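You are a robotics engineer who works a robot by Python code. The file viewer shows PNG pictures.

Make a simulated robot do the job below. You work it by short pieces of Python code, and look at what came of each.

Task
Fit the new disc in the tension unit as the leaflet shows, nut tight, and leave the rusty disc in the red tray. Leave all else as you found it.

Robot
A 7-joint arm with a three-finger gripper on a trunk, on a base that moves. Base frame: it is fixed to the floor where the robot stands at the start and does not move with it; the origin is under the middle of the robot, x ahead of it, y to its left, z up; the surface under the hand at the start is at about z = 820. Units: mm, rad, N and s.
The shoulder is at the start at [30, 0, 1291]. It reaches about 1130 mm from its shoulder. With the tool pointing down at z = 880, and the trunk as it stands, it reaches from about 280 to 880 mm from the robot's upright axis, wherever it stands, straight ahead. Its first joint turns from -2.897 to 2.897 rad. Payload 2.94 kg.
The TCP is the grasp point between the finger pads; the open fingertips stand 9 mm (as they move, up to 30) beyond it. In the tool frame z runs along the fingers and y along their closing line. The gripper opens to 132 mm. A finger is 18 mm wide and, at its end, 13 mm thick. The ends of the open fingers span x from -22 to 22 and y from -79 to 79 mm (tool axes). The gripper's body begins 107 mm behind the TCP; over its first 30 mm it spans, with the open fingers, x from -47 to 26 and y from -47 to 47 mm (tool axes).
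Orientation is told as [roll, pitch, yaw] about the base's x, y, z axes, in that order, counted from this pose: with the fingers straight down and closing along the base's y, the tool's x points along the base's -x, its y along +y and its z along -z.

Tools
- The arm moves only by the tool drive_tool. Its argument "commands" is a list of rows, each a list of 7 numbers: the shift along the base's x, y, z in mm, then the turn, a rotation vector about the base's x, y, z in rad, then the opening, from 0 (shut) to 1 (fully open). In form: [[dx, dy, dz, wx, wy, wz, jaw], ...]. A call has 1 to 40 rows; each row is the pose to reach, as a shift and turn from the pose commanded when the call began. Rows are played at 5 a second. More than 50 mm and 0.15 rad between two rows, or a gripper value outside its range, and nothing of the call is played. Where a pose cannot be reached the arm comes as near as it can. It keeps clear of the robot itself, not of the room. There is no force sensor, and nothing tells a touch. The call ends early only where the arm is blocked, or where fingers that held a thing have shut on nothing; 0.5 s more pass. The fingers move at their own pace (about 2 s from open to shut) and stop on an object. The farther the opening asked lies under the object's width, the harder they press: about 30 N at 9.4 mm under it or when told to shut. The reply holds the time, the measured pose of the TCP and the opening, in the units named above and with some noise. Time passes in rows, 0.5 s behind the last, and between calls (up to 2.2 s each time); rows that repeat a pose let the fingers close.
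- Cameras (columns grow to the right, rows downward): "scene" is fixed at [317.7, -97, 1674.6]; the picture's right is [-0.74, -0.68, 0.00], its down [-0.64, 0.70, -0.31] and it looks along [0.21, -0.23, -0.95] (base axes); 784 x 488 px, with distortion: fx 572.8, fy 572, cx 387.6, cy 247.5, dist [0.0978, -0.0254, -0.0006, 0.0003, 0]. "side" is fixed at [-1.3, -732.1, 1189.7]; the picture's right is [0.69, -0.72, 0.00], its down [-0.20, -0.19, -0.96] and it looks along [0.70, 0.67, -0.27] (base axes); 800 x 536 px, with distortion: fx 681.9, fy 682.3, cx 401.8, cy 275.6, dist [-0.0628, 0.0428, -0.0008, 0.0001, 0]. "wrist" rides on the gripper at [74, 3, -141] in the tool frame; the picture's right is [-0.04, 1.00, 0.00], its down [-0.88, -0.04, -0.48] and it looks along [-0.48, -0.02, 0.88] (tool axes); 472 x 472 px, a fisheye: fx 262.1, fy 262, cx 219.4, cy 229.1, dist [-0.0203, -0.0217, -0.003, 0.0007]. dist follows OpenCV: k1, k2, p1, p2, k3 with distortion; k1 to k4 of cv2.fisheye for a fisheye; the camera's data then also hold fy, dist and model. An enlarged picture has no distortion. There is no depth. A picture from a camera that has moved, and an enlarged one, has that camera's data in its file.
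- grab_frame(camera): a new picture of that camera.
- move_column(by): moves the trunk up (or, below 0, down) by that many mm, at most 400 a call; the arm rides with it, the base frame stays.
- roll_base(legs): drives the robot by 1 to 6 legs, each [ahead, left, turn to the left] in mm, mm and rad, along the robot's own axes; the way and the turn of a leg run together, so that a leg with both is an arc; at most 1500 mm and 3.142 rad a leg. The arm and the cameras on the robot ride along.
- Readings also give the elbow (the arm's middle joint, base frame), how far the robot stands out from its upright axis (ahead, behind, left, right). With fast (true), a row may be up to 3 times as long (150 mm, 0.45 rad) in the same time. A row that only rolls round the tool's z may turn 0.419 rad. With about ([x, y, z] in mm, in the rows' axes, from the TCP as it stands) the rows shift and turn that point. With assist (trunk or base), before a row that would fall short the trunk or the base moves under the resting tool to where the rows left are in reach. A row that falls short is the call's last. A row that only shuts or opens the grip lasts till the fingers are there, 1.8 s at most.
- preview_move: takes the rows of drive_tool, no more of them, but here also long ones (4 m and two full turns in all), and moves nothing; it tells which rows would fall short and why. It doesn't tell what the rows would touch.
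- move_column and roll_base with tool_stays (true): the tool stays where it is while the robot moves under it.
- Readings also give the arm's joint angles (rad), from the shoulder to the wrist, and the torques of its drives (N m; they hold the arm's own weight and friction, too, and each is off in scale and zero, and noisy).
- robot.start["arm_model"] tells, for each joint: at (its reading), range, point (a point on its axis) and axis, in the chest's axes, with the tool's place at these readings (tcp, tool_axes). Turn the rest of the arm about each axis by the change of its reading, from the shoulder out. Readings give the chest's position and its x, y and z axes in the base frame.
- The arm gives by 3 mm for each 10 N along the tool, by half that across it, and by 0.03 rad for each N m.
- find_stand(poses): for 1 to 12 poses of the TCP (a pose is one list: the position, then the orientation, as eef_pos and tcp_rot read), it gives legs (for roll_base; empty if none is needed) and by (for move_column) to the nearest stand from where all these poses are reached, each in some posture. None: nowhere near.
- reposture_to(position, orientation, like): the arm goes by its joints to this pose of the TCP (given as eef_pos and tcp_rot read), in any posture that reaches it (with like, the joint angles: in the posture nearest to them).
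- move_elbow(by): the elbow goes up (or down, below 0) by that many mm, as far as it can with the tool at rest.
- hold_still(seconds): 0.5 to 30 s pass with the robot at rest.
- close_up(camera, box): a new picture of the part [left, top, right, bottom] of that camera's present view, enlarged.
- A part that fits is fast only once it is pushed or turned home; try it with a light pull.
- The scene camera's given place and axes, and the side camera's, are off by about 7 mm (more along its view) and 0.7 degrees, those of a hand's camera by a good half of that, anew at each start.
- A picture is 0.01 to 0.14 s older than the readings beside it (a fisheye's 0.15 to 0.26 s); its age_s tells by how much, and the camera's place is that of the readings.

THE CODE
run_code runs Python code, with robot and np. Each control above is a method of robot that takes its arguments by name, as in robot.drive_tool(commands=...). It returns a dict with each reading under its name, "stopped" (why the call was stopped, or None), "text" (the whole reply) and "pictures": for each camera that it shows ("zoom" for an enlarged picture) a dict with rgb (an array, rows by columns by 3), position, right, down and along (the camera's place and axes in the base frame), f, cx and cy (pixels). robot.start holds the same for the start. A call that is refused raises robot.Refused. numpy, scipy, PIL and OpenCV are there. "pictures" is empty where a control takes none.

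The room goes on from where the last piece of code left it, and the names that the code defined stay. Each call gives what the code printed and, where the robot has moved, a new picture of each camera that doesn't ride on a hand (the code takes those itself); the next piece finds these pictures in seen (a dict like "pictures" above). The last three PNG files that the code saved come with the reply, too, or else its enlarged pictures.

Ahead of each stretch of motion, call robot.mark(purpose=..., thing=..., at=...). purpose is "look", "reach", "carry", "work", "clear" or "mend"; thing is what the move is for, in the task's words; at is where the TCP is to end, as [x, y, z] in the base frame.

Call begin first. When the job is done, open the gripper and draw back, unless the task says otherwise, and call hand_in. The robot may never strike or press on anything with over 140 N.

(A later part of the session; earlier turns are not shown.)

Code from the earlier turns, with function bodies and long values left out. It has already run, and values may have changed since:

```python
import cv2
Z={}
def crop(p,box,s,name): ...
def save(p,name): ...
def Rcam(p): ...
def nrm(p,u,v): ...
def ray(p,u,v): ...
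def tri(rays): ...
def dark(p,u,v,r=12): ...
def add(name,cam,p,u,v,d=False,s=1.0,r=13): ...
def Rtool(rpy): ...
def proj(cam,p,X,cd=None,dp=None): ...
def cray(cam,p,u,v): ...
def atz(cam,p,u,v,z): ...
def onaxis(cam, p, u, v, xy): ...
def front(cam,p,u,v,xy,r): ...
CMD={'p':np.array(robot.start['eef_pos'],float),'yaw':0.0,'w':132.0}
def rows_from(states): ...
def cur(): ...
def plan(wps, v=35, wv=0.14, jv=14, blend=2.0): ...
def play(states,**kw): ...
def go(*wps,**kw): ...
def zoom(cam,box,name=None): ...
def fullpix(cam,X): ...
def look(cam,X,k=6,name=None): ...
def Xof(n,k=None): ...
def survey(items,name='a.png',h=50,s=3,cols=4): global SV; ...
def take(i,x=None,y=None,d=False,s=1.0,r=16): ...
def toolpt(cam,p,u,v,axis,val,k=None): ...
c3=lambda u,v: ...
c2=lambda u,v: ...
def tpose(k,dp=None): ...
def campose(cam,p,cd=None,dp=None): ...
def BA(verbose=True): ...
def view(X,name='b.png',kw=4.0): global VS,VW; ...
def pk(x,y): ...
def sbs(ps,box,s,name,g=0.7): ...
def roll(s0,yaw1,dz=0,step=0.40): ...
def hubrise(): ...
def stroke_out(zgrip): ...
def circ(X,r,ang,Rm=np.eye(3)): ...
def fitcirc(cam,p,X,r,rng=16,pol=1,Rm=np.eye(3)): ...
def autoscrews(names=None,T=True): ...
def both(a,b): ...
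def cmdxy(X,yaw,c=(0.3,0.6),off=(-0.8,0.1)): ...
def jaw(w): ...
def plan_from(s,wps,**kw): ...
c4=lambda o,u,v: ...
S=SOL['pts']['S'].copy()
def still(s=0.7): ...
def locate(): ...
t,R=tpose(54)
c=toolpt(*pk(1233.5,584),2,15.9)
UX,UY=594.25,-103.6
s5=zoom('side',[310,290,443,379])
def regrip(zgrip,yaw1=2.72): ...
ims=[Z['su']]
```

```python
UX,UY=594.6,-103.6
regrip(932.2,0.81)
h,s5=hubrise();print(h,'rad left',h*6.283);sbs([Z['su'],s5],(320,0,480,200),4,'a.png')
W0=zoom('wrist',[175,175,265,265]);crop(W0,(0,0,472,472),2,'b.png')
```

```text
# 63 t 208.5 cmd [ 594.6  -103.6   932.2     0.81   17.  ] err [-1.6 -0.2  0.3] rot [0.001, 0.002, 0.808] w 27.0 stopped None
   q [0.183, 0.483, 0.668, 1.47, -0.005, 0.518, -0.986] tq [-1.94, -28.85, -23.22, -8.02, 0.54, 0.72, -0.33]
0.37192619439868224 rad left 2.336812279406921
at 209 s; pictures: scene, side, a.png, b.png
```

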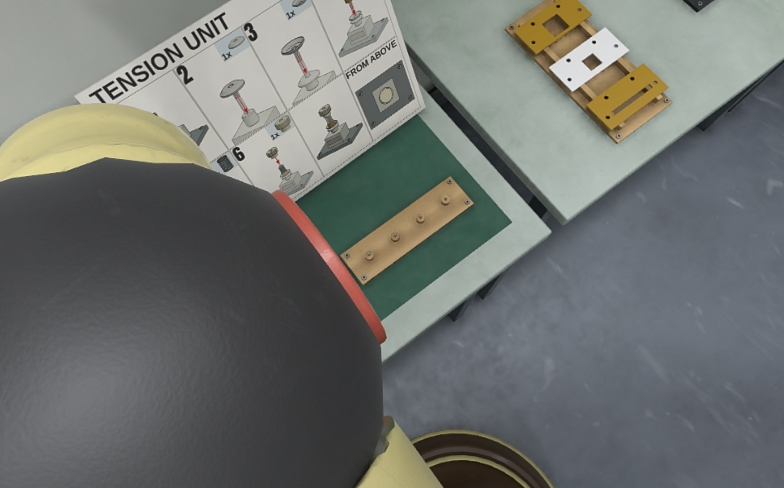

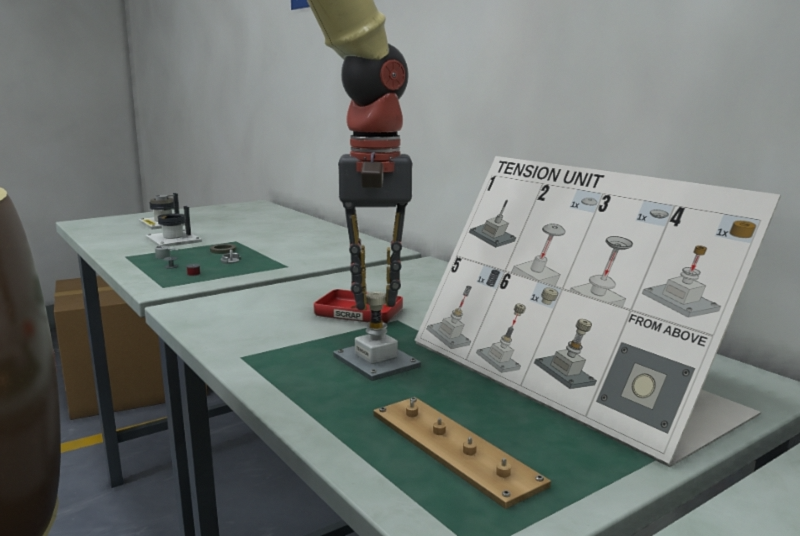

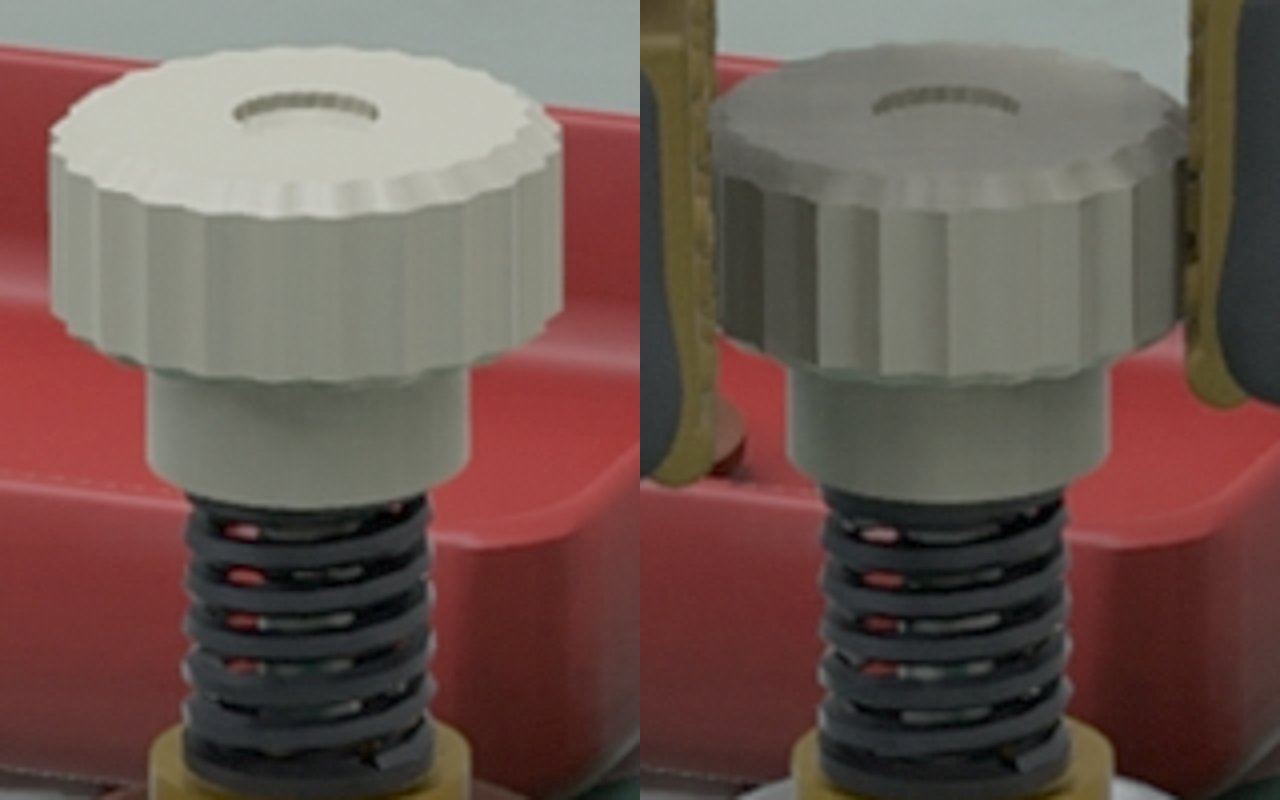

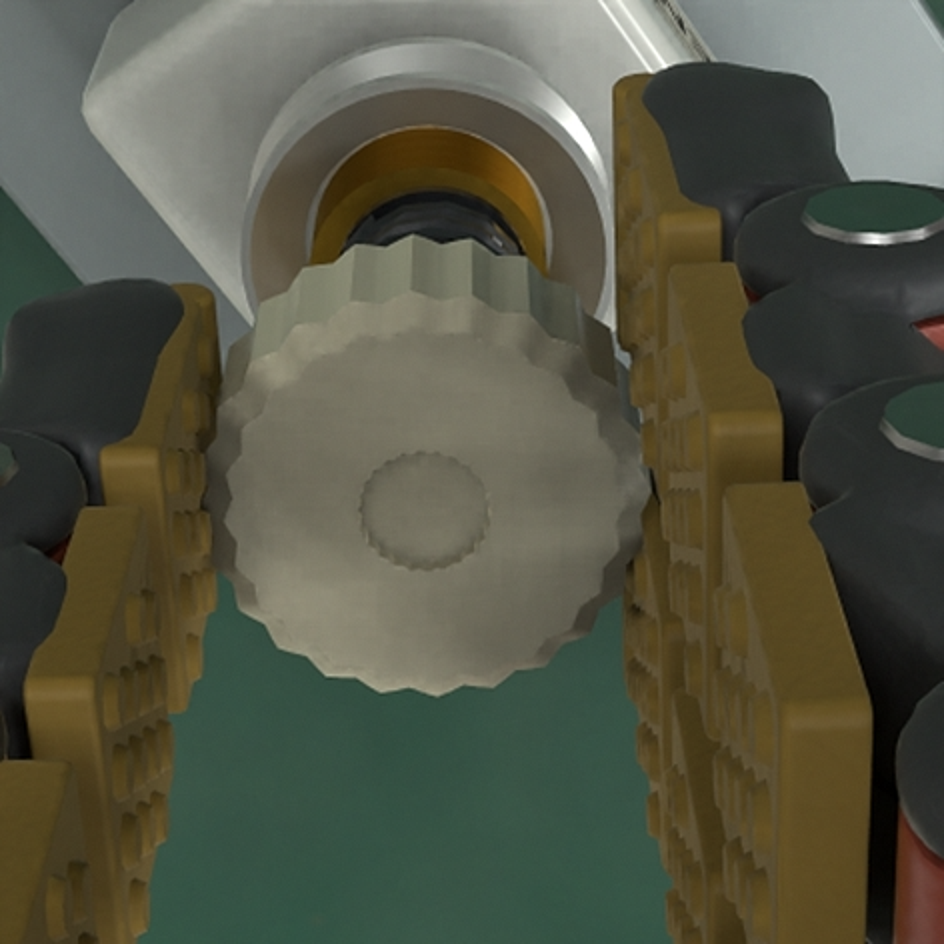

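```python
r=play(roll(cur(),-1.2,dz=-0.35,step=0.25))
WS=[W0,zoom('wrist',[175,175,265,265])]
while r['joint torques'][6]<-0.12 and CMD['yaw']>-2.6:
    s=cur();a=s.copy();a[3]-=0.1;b=s.copy();b[3]-=0.2;b[2]-=0.03
    r=play([a,b]);WS.append(zoom('wrist',[175,175,265,265]))
h,s5=hubrise();print(h);sbs([Z['su'],s5],(320,0,480,200),4,'a.png')
sbs(WS[:1]+WS[-2:],(80,90,350,370),2,'b.png')
```

```text
# 64 t 211.0 cmd [ 594.6  -103.6   931.85   -1.2    17.  ] err [-1.5   1.2   0.25] rot [-0.002, 0.003, -1.197] w 27.0 stopped None
   q [0.182, 0.483, 0.67, 1.466, 0.007, 0.518, 1.009] tq [-0.71, -30.14, -24.91, -9.83, 0.19, -0.31, -0.21]
# 65 t 211.7 cmd [ 594.6  -103.6   931.82   -1.4    17.  ] err [-1.3   1.3   0.28] rot [0.0, 0.006, -1.396] w 27.0 stopped None
   q [0.183, 0.483, 0.67, 1.468, 0.012, 0.517, 1.203] tq [0.58, -29.33, -24.8, -9.32, 0.09, 0.36, -0.24]
# 66 t 212.4 cmd [ 594.6  -103.6   931.79   -1.6    17.  ] err [-1.    1.3   0.31] rot [-0.001, 0.009, -1.591] w 27.0 stopped None
   q [0.185, 0.482, 0.67, 1.47, 0.017, 0.517, 1.391] tq [1.95, -29.79, -23.84, -8.4, -0.01, 0.5, -0.16]
# 67 t 213.2 cmd [ 594.6  -103.6   931.76   -1.8    17.  ] err [-0.2   2.1   0.74] rot [0.001, 0.01, -1.788] w 27.0 stopped None
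   q [0.187, 0.482, 0.67, 1.47, 0.021, 0.515, 1.585] tq [1.78, -30.01, -23.75, -8.27, -0.21, 0.53, 0.01]
-0.015500436681223051
at 213 s; pictures: scene, side, a.png, b.png
```

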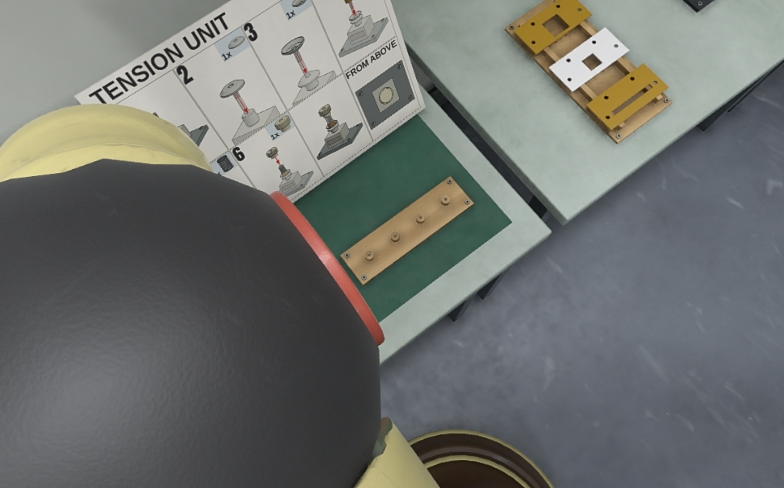

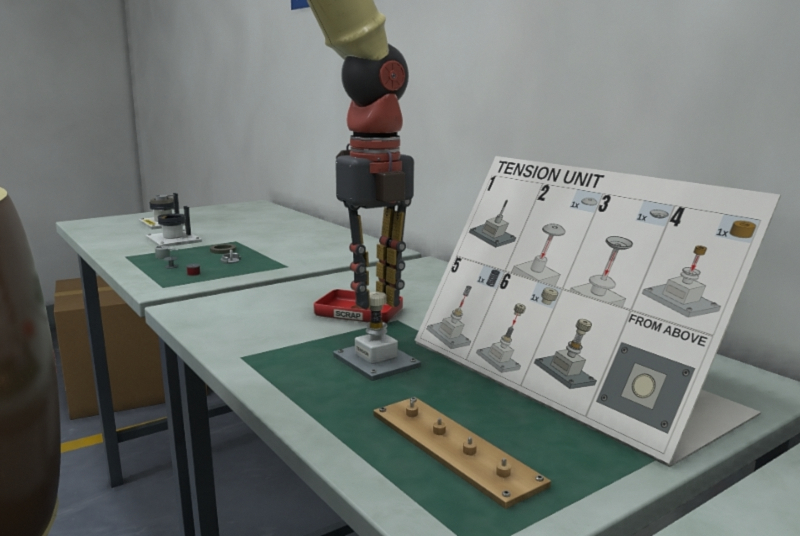

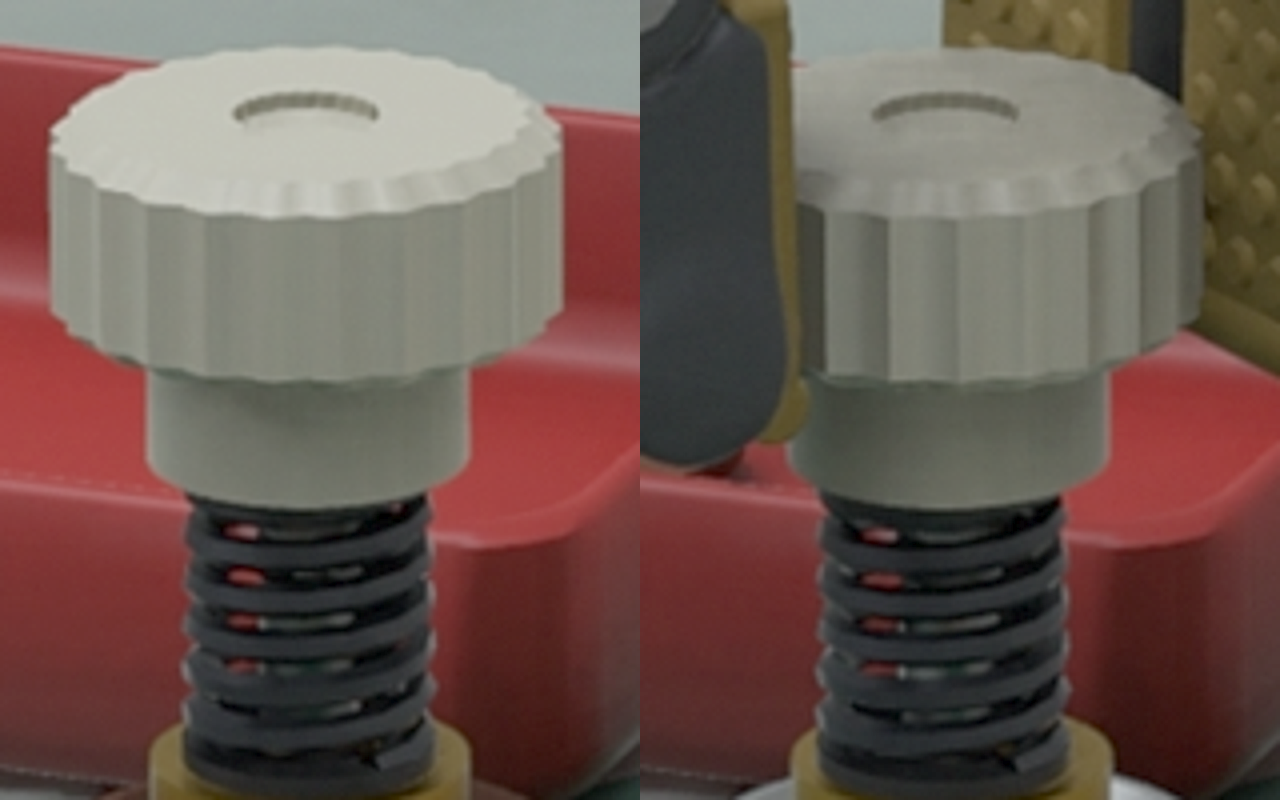

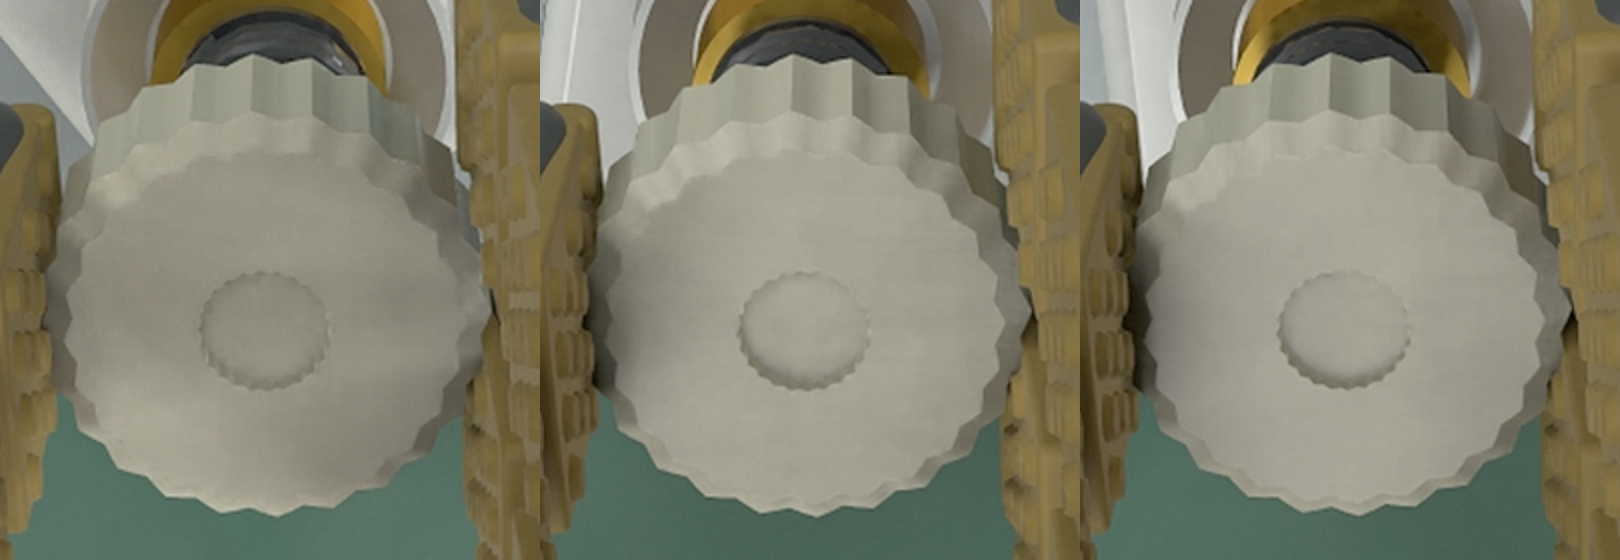

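```python
SS=[s5]
for i in range(2):
    s=cur();a=s+[0,0.2,0,-0.08,0];b=s+[0,0.4,0,-0.15,0]
    r=play([a,b]);WS.append(zoom('wrist',[175,175,265,265]));SS.append(zoom('side',[310,290,443,379]))
    if r['joint torques'][6]>0.3: break
sbs(SS,(320,0,480,200),4,'a.png')
sbs(WS[:1]+WS[-2:],(80,90,350,370),2,'b.png')
```

```text
# 68 t 213.9 cmd [ 594.6  -103.2   931.76   -1.95   17.  ] err [0.   1.6  0.64] rot [-0.005, 0.002, -1.933] w 27.0 stopped None
   q [0.182, 0.485, 0.668, 1.466, 0.007, 0.518, 1.745] tq [0.6, -29.71, -24.65, -9.33, 0.24, 0.15, 0.03]
# 69 t 214.6 cmd [ 594.6  -102.8   931.76   -2.1    17.  ] err [0.   1.   0.24] rot [-0.002, 0.006, -2.093] w 27.0 stopped None
   q [0.183, 0.483, 0.67, 1.468, 0.014, 0.515, 1.895] tq [-0.1, -29.98, -23.56, -7.94, 0.48, 0.73, 0.0]
at 215 s; pictures: scene, side, a.png, b.png
```

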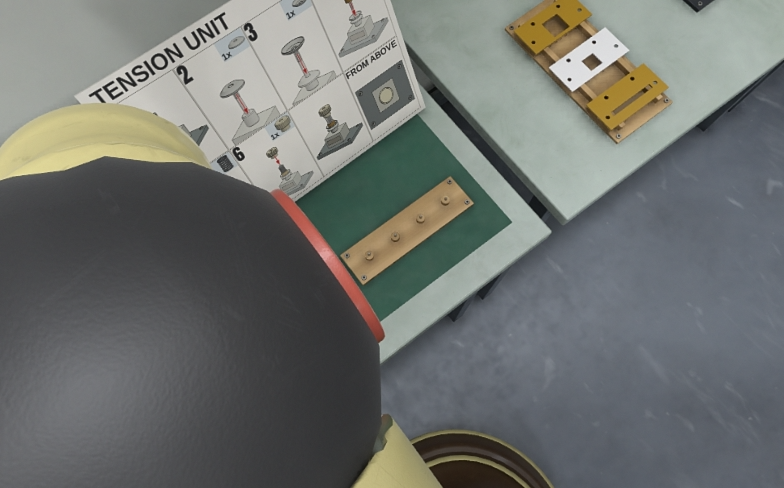

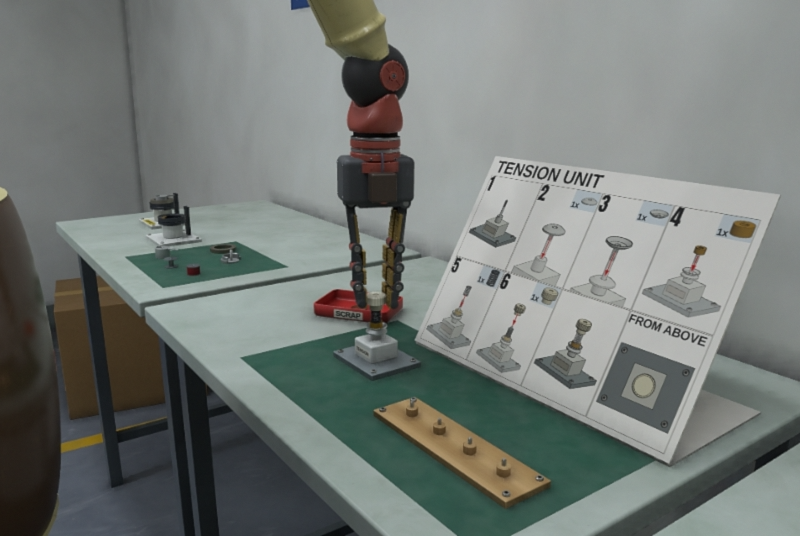

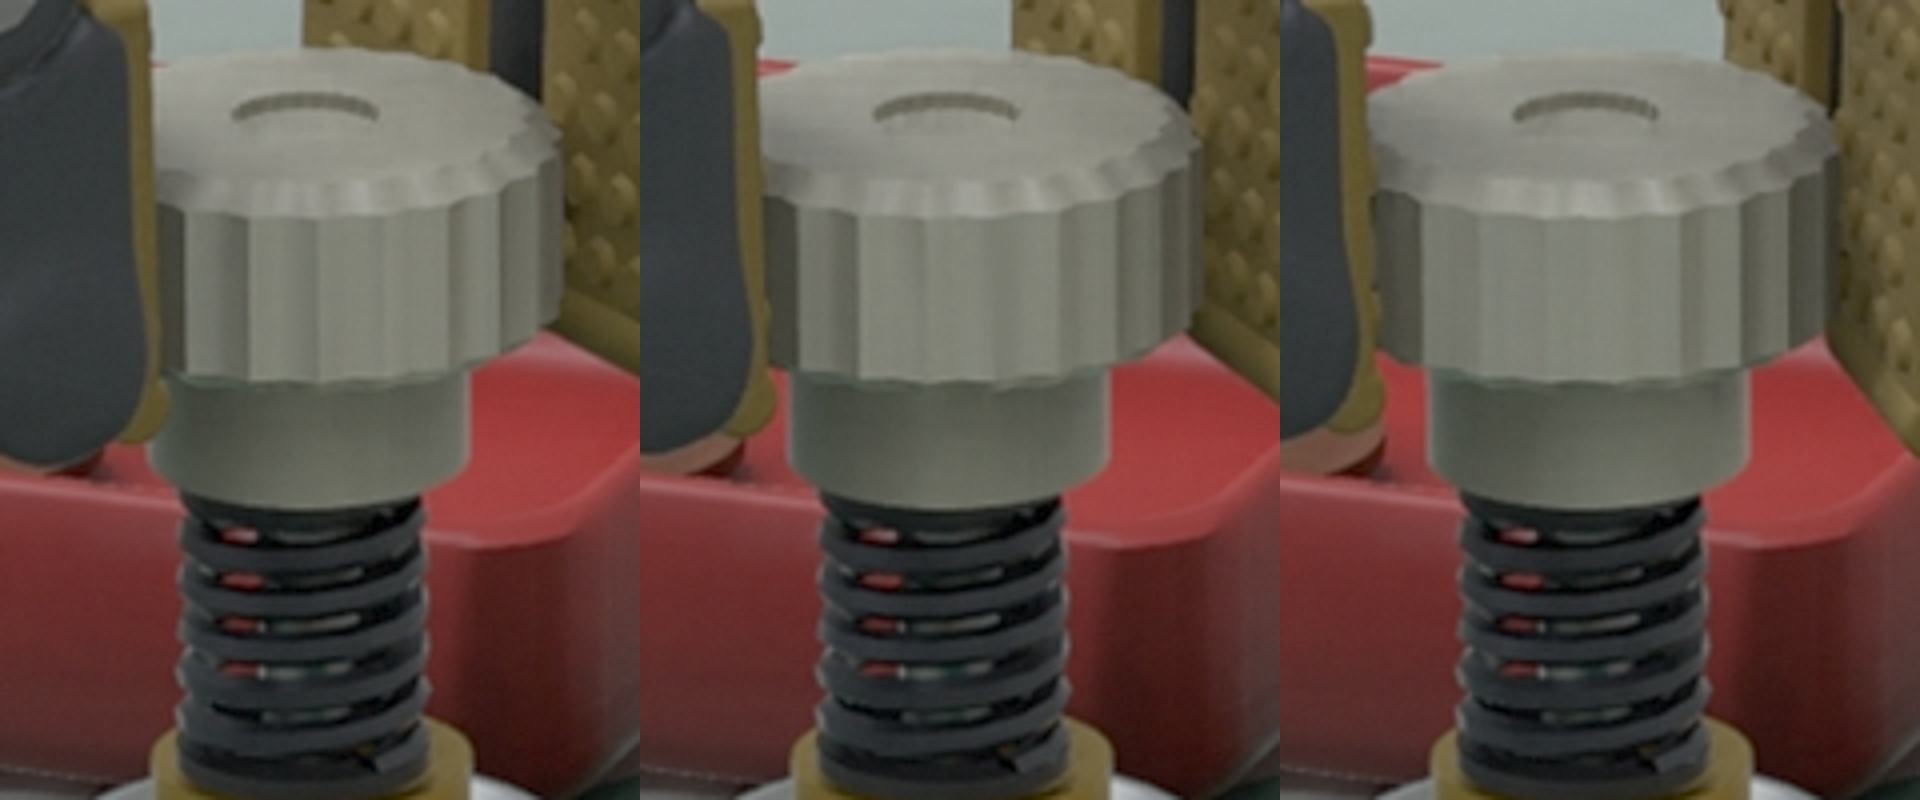

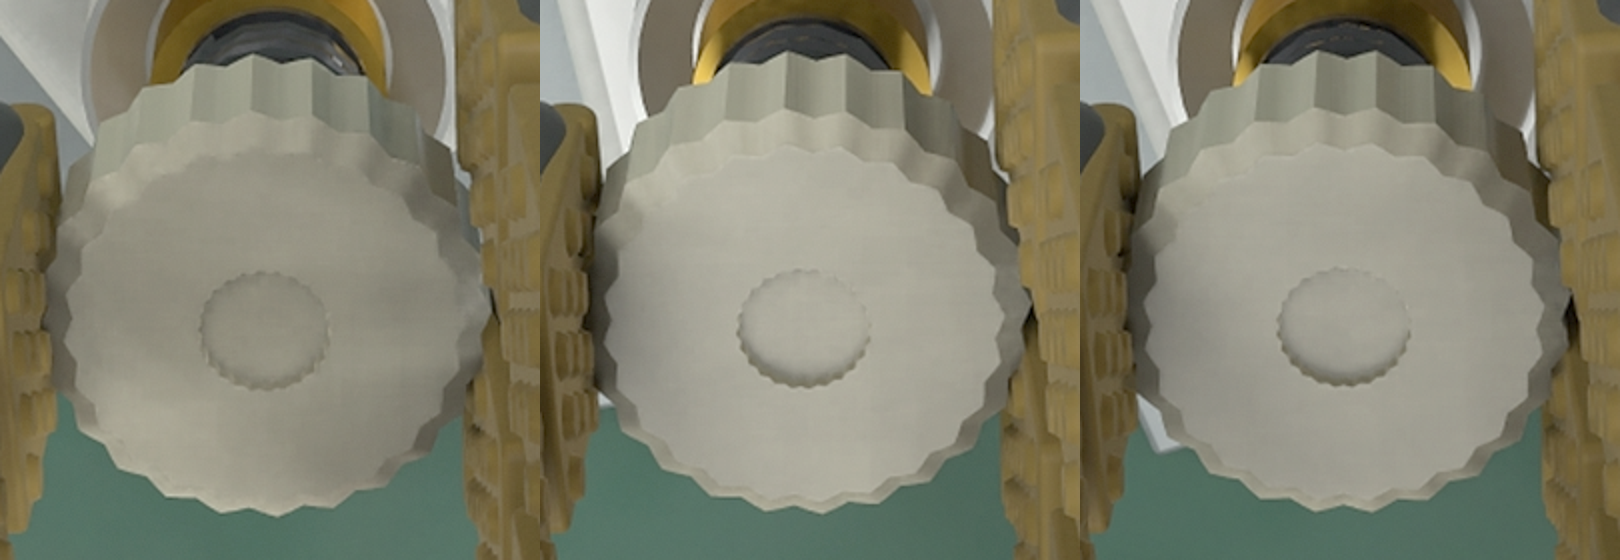

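```python
SS=SS[-1:]
for i in range(2):
    s=cur();a=s+[0,0,0,-0.09,0];b=s+[0,0,0,-0.17,0]
    r=play([a,b]);WS.append(zoom('wrist',[175,175,265,265]));SS.append(zoom('side',[310,290,443,379]))
    if r['joint torques'][6]>0.3: break
sbs(SS,(320,0,480,200),4,'a.png')
sbs(WS[-3:],(80,90,350,370),2,'b.png')
```

```text
# 70 t 215.4 cmd [ 594.6  -102.8   931.76   -2.27   17.  ] err [-0.5  -0.1  -0.76] rot [-0.005, 0.0, -2.264] w 26.7 stopped None
   q [0.183, 0.485, 0.668, 1.466, 0.009, 0.52, 2.073] tq [-1.62, -30.27, -25.03, -9.15, 0.43, 0.64, 0.06]
# 71 t 216.3 cmd [ 594.6  -102.8   931.76   -2.44   17.  ] err [-0.1   0.3  -0.96] rot [-0.003, 0.001, -2.424] w 27.3 stopped None
   q [0.182, 0.483, 0.67, 1.468, 0.003, 0.515, 2.243] tq [-0.2, -31.07, -24.23, -7.77, 0.61, 0.89, 0.09]
at 216 s; pictures: scene, side, a.png, b.png
```

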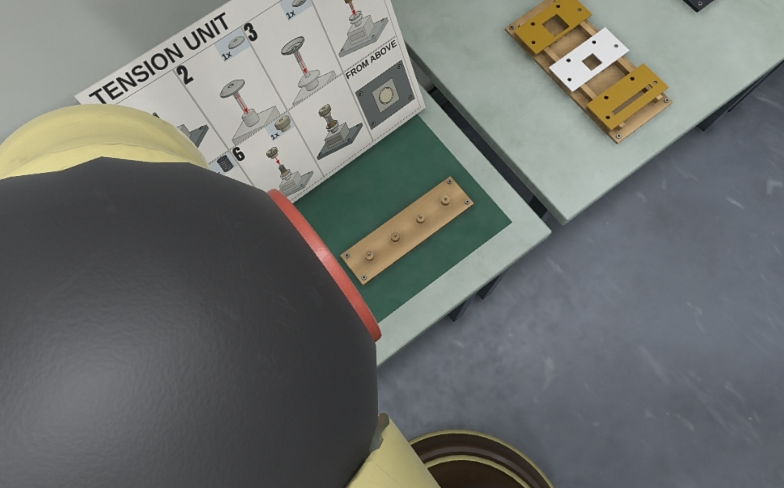

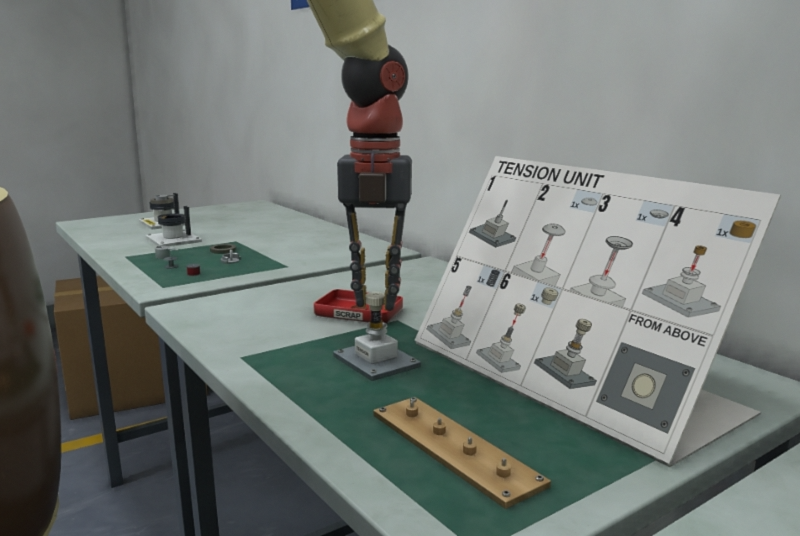

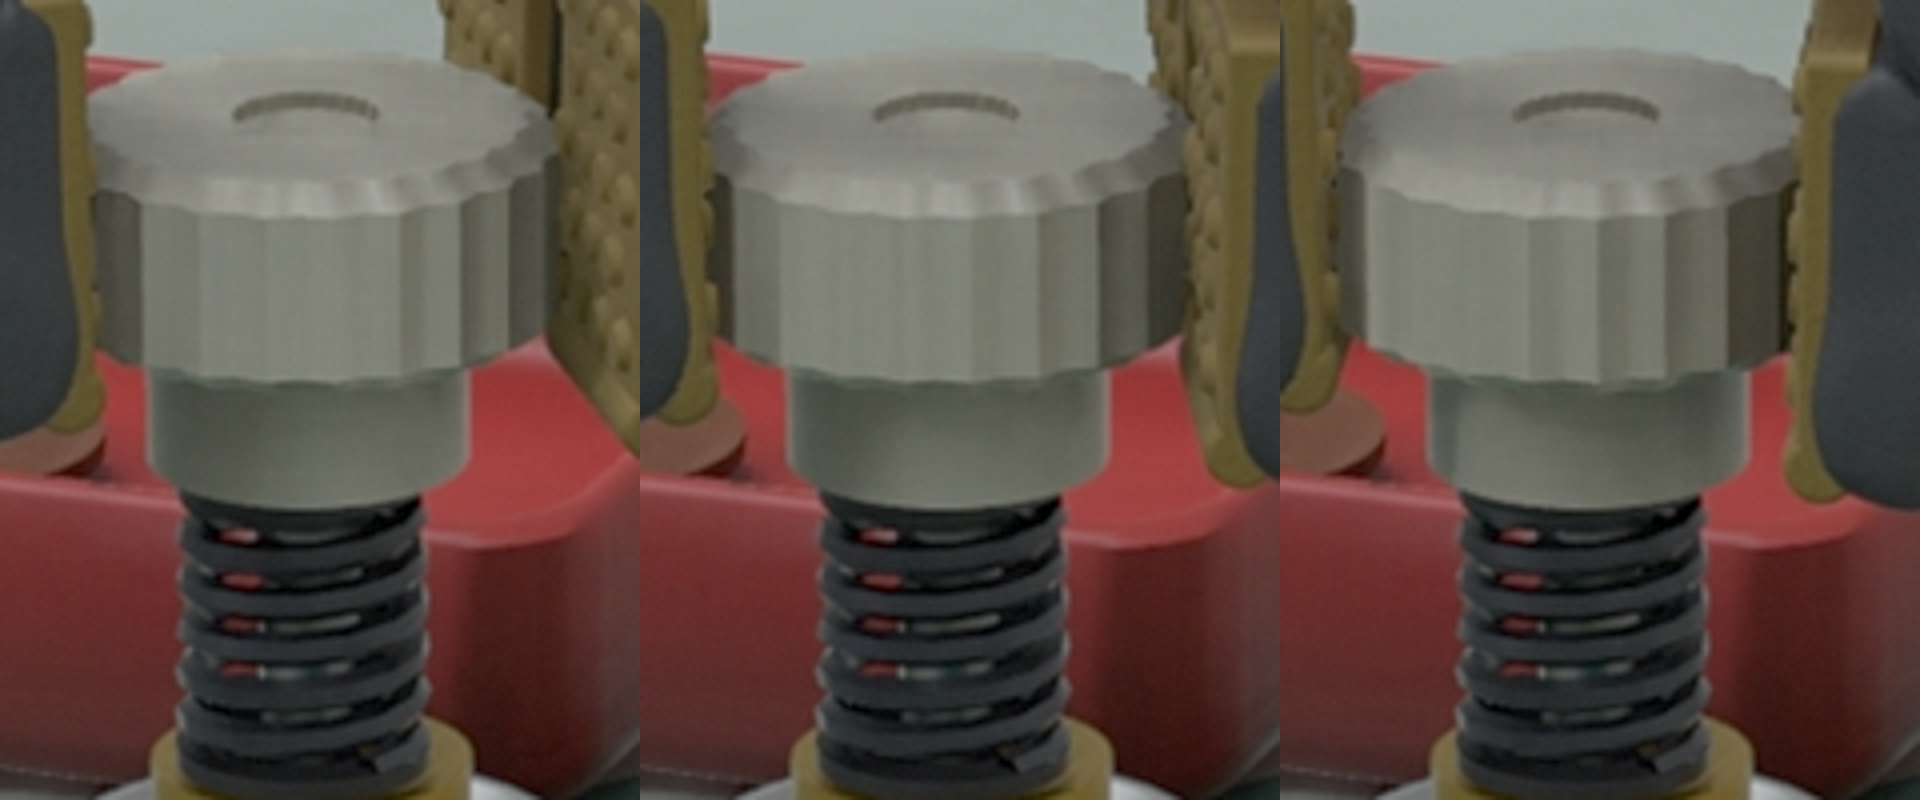

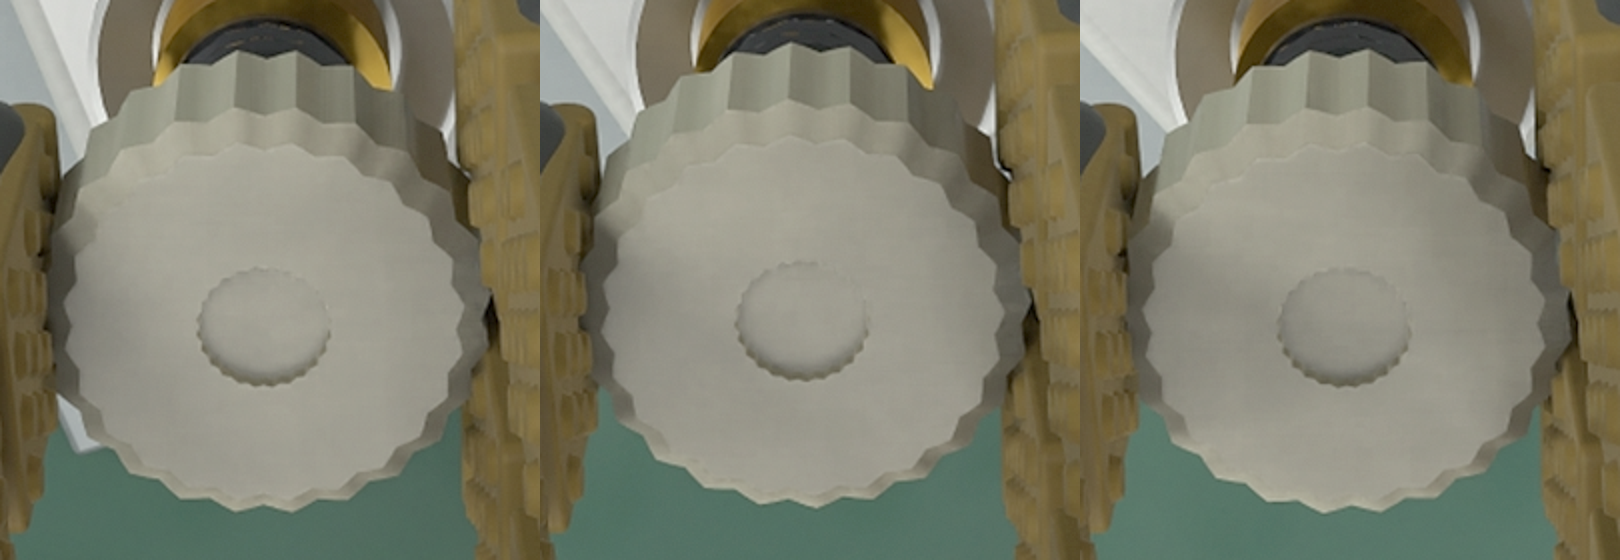

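```python
p=CMD['p'].copy();y=CMD['yaw']
robot.mark(purpose='clear',thing='nut',at=[500,-230,1040])
st=jaw(42);play(st+plan_from(st[-1],[[p[0],p[1],965,y,50,16],[575,-125,1010,y+0.1,80],[500,-230,1040,y+0.5,132]],blend=2.0))
h,s5=hubrise();print('nut height vs start',h);sbs([Z['su'],s5],(310,0,490,320),3,'a.png')
a=zoom('scene',[50,230,330,404],'b.png')
d=np.abs(cv2.GaussianBlur(robot.grab_frame(camera='side')['pictures']['side']['rgb'].astype(float)-robot.start['pictures']['side']['rgb'].astype(float),(0,0),0.8))
save(np.clip(d*4,0,255).astype(np.uint8),'c.png')
```

```text
# 72 t 220.5 cmd [ 500.   -230.   1040.     -1.94  132.  ] err [ 0.7 -0.1  1.7] rot [-0.001, 0.003, -1.937] w 131.7 stopped None
   q [0.459, 0.215, 0.641, 1.665, 0.005, 0.618, 1.475] tq [-2.21, -24.18, -22.94, -9.66, 0.51, 0.08, -0.28]
nut height vs start -0.02391313832424544
at 221 s; pictures: scene, side, a.png, b.png, c.png
```

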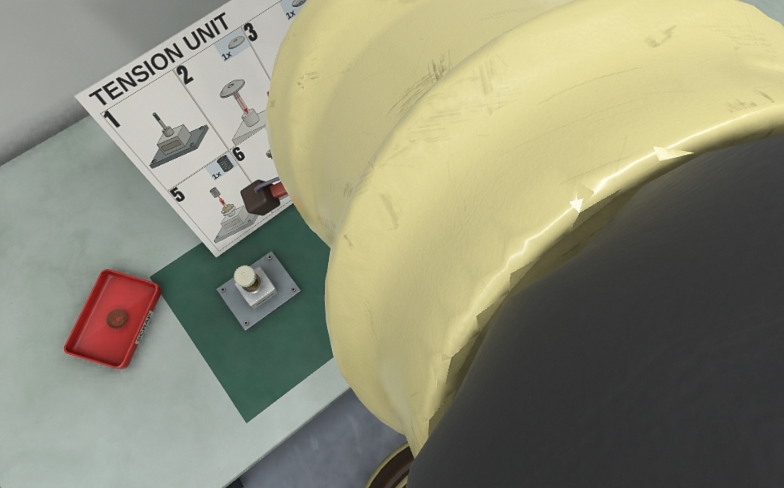

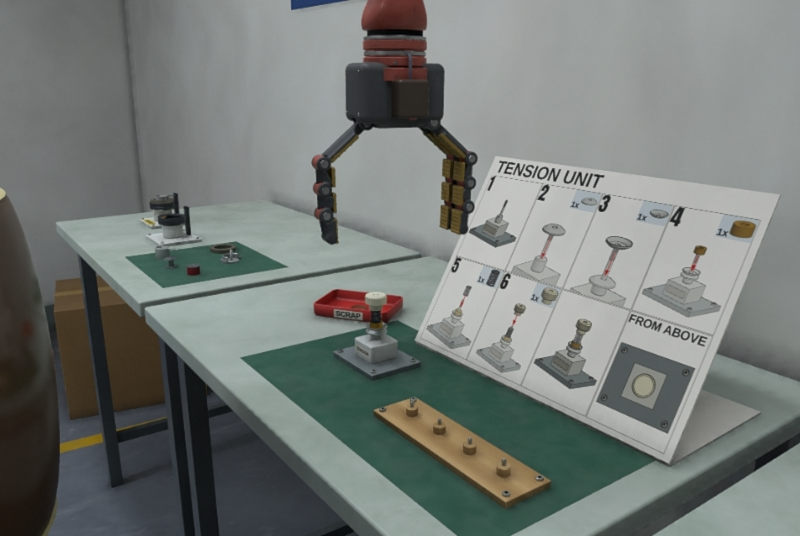

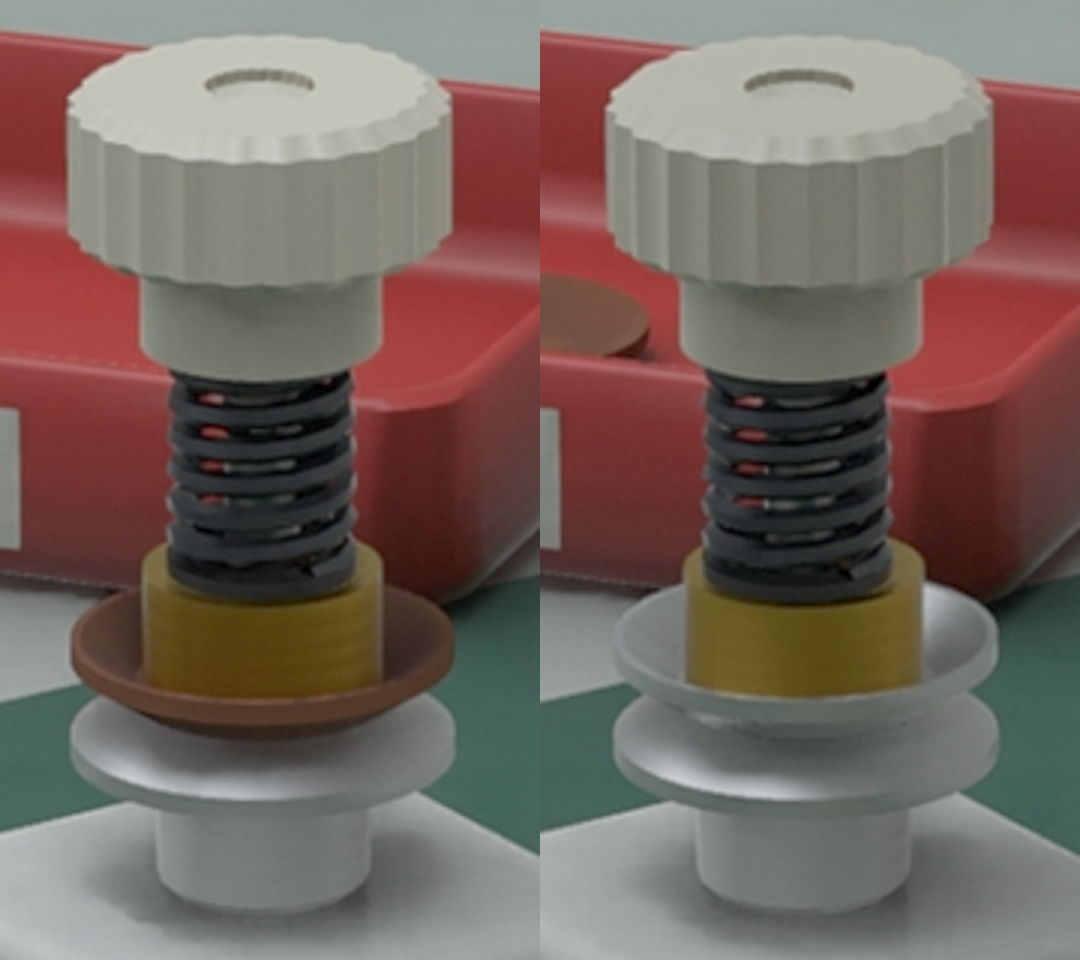

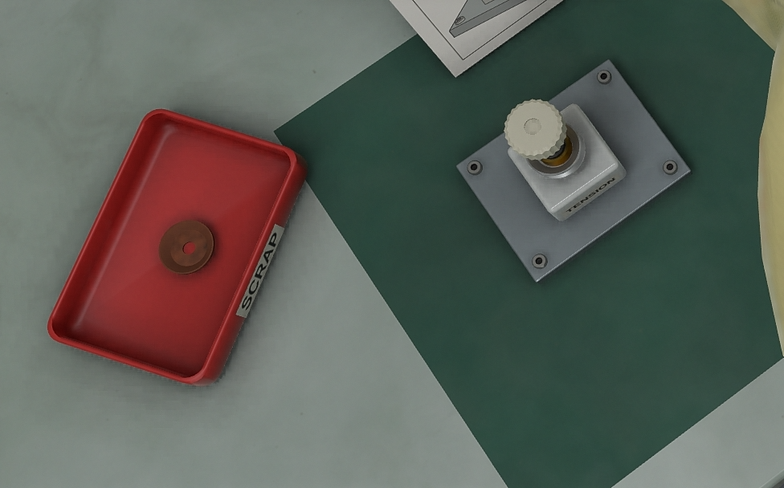

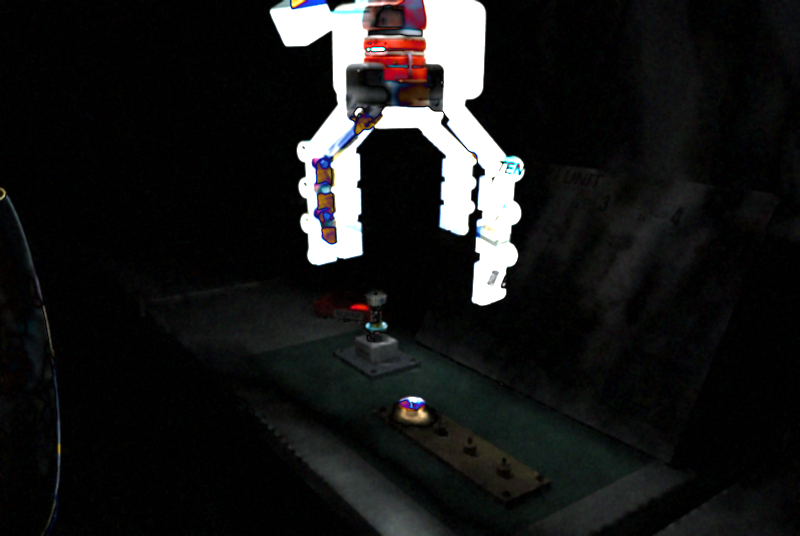

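Request:
hand_in()

```text
Handed in.
```

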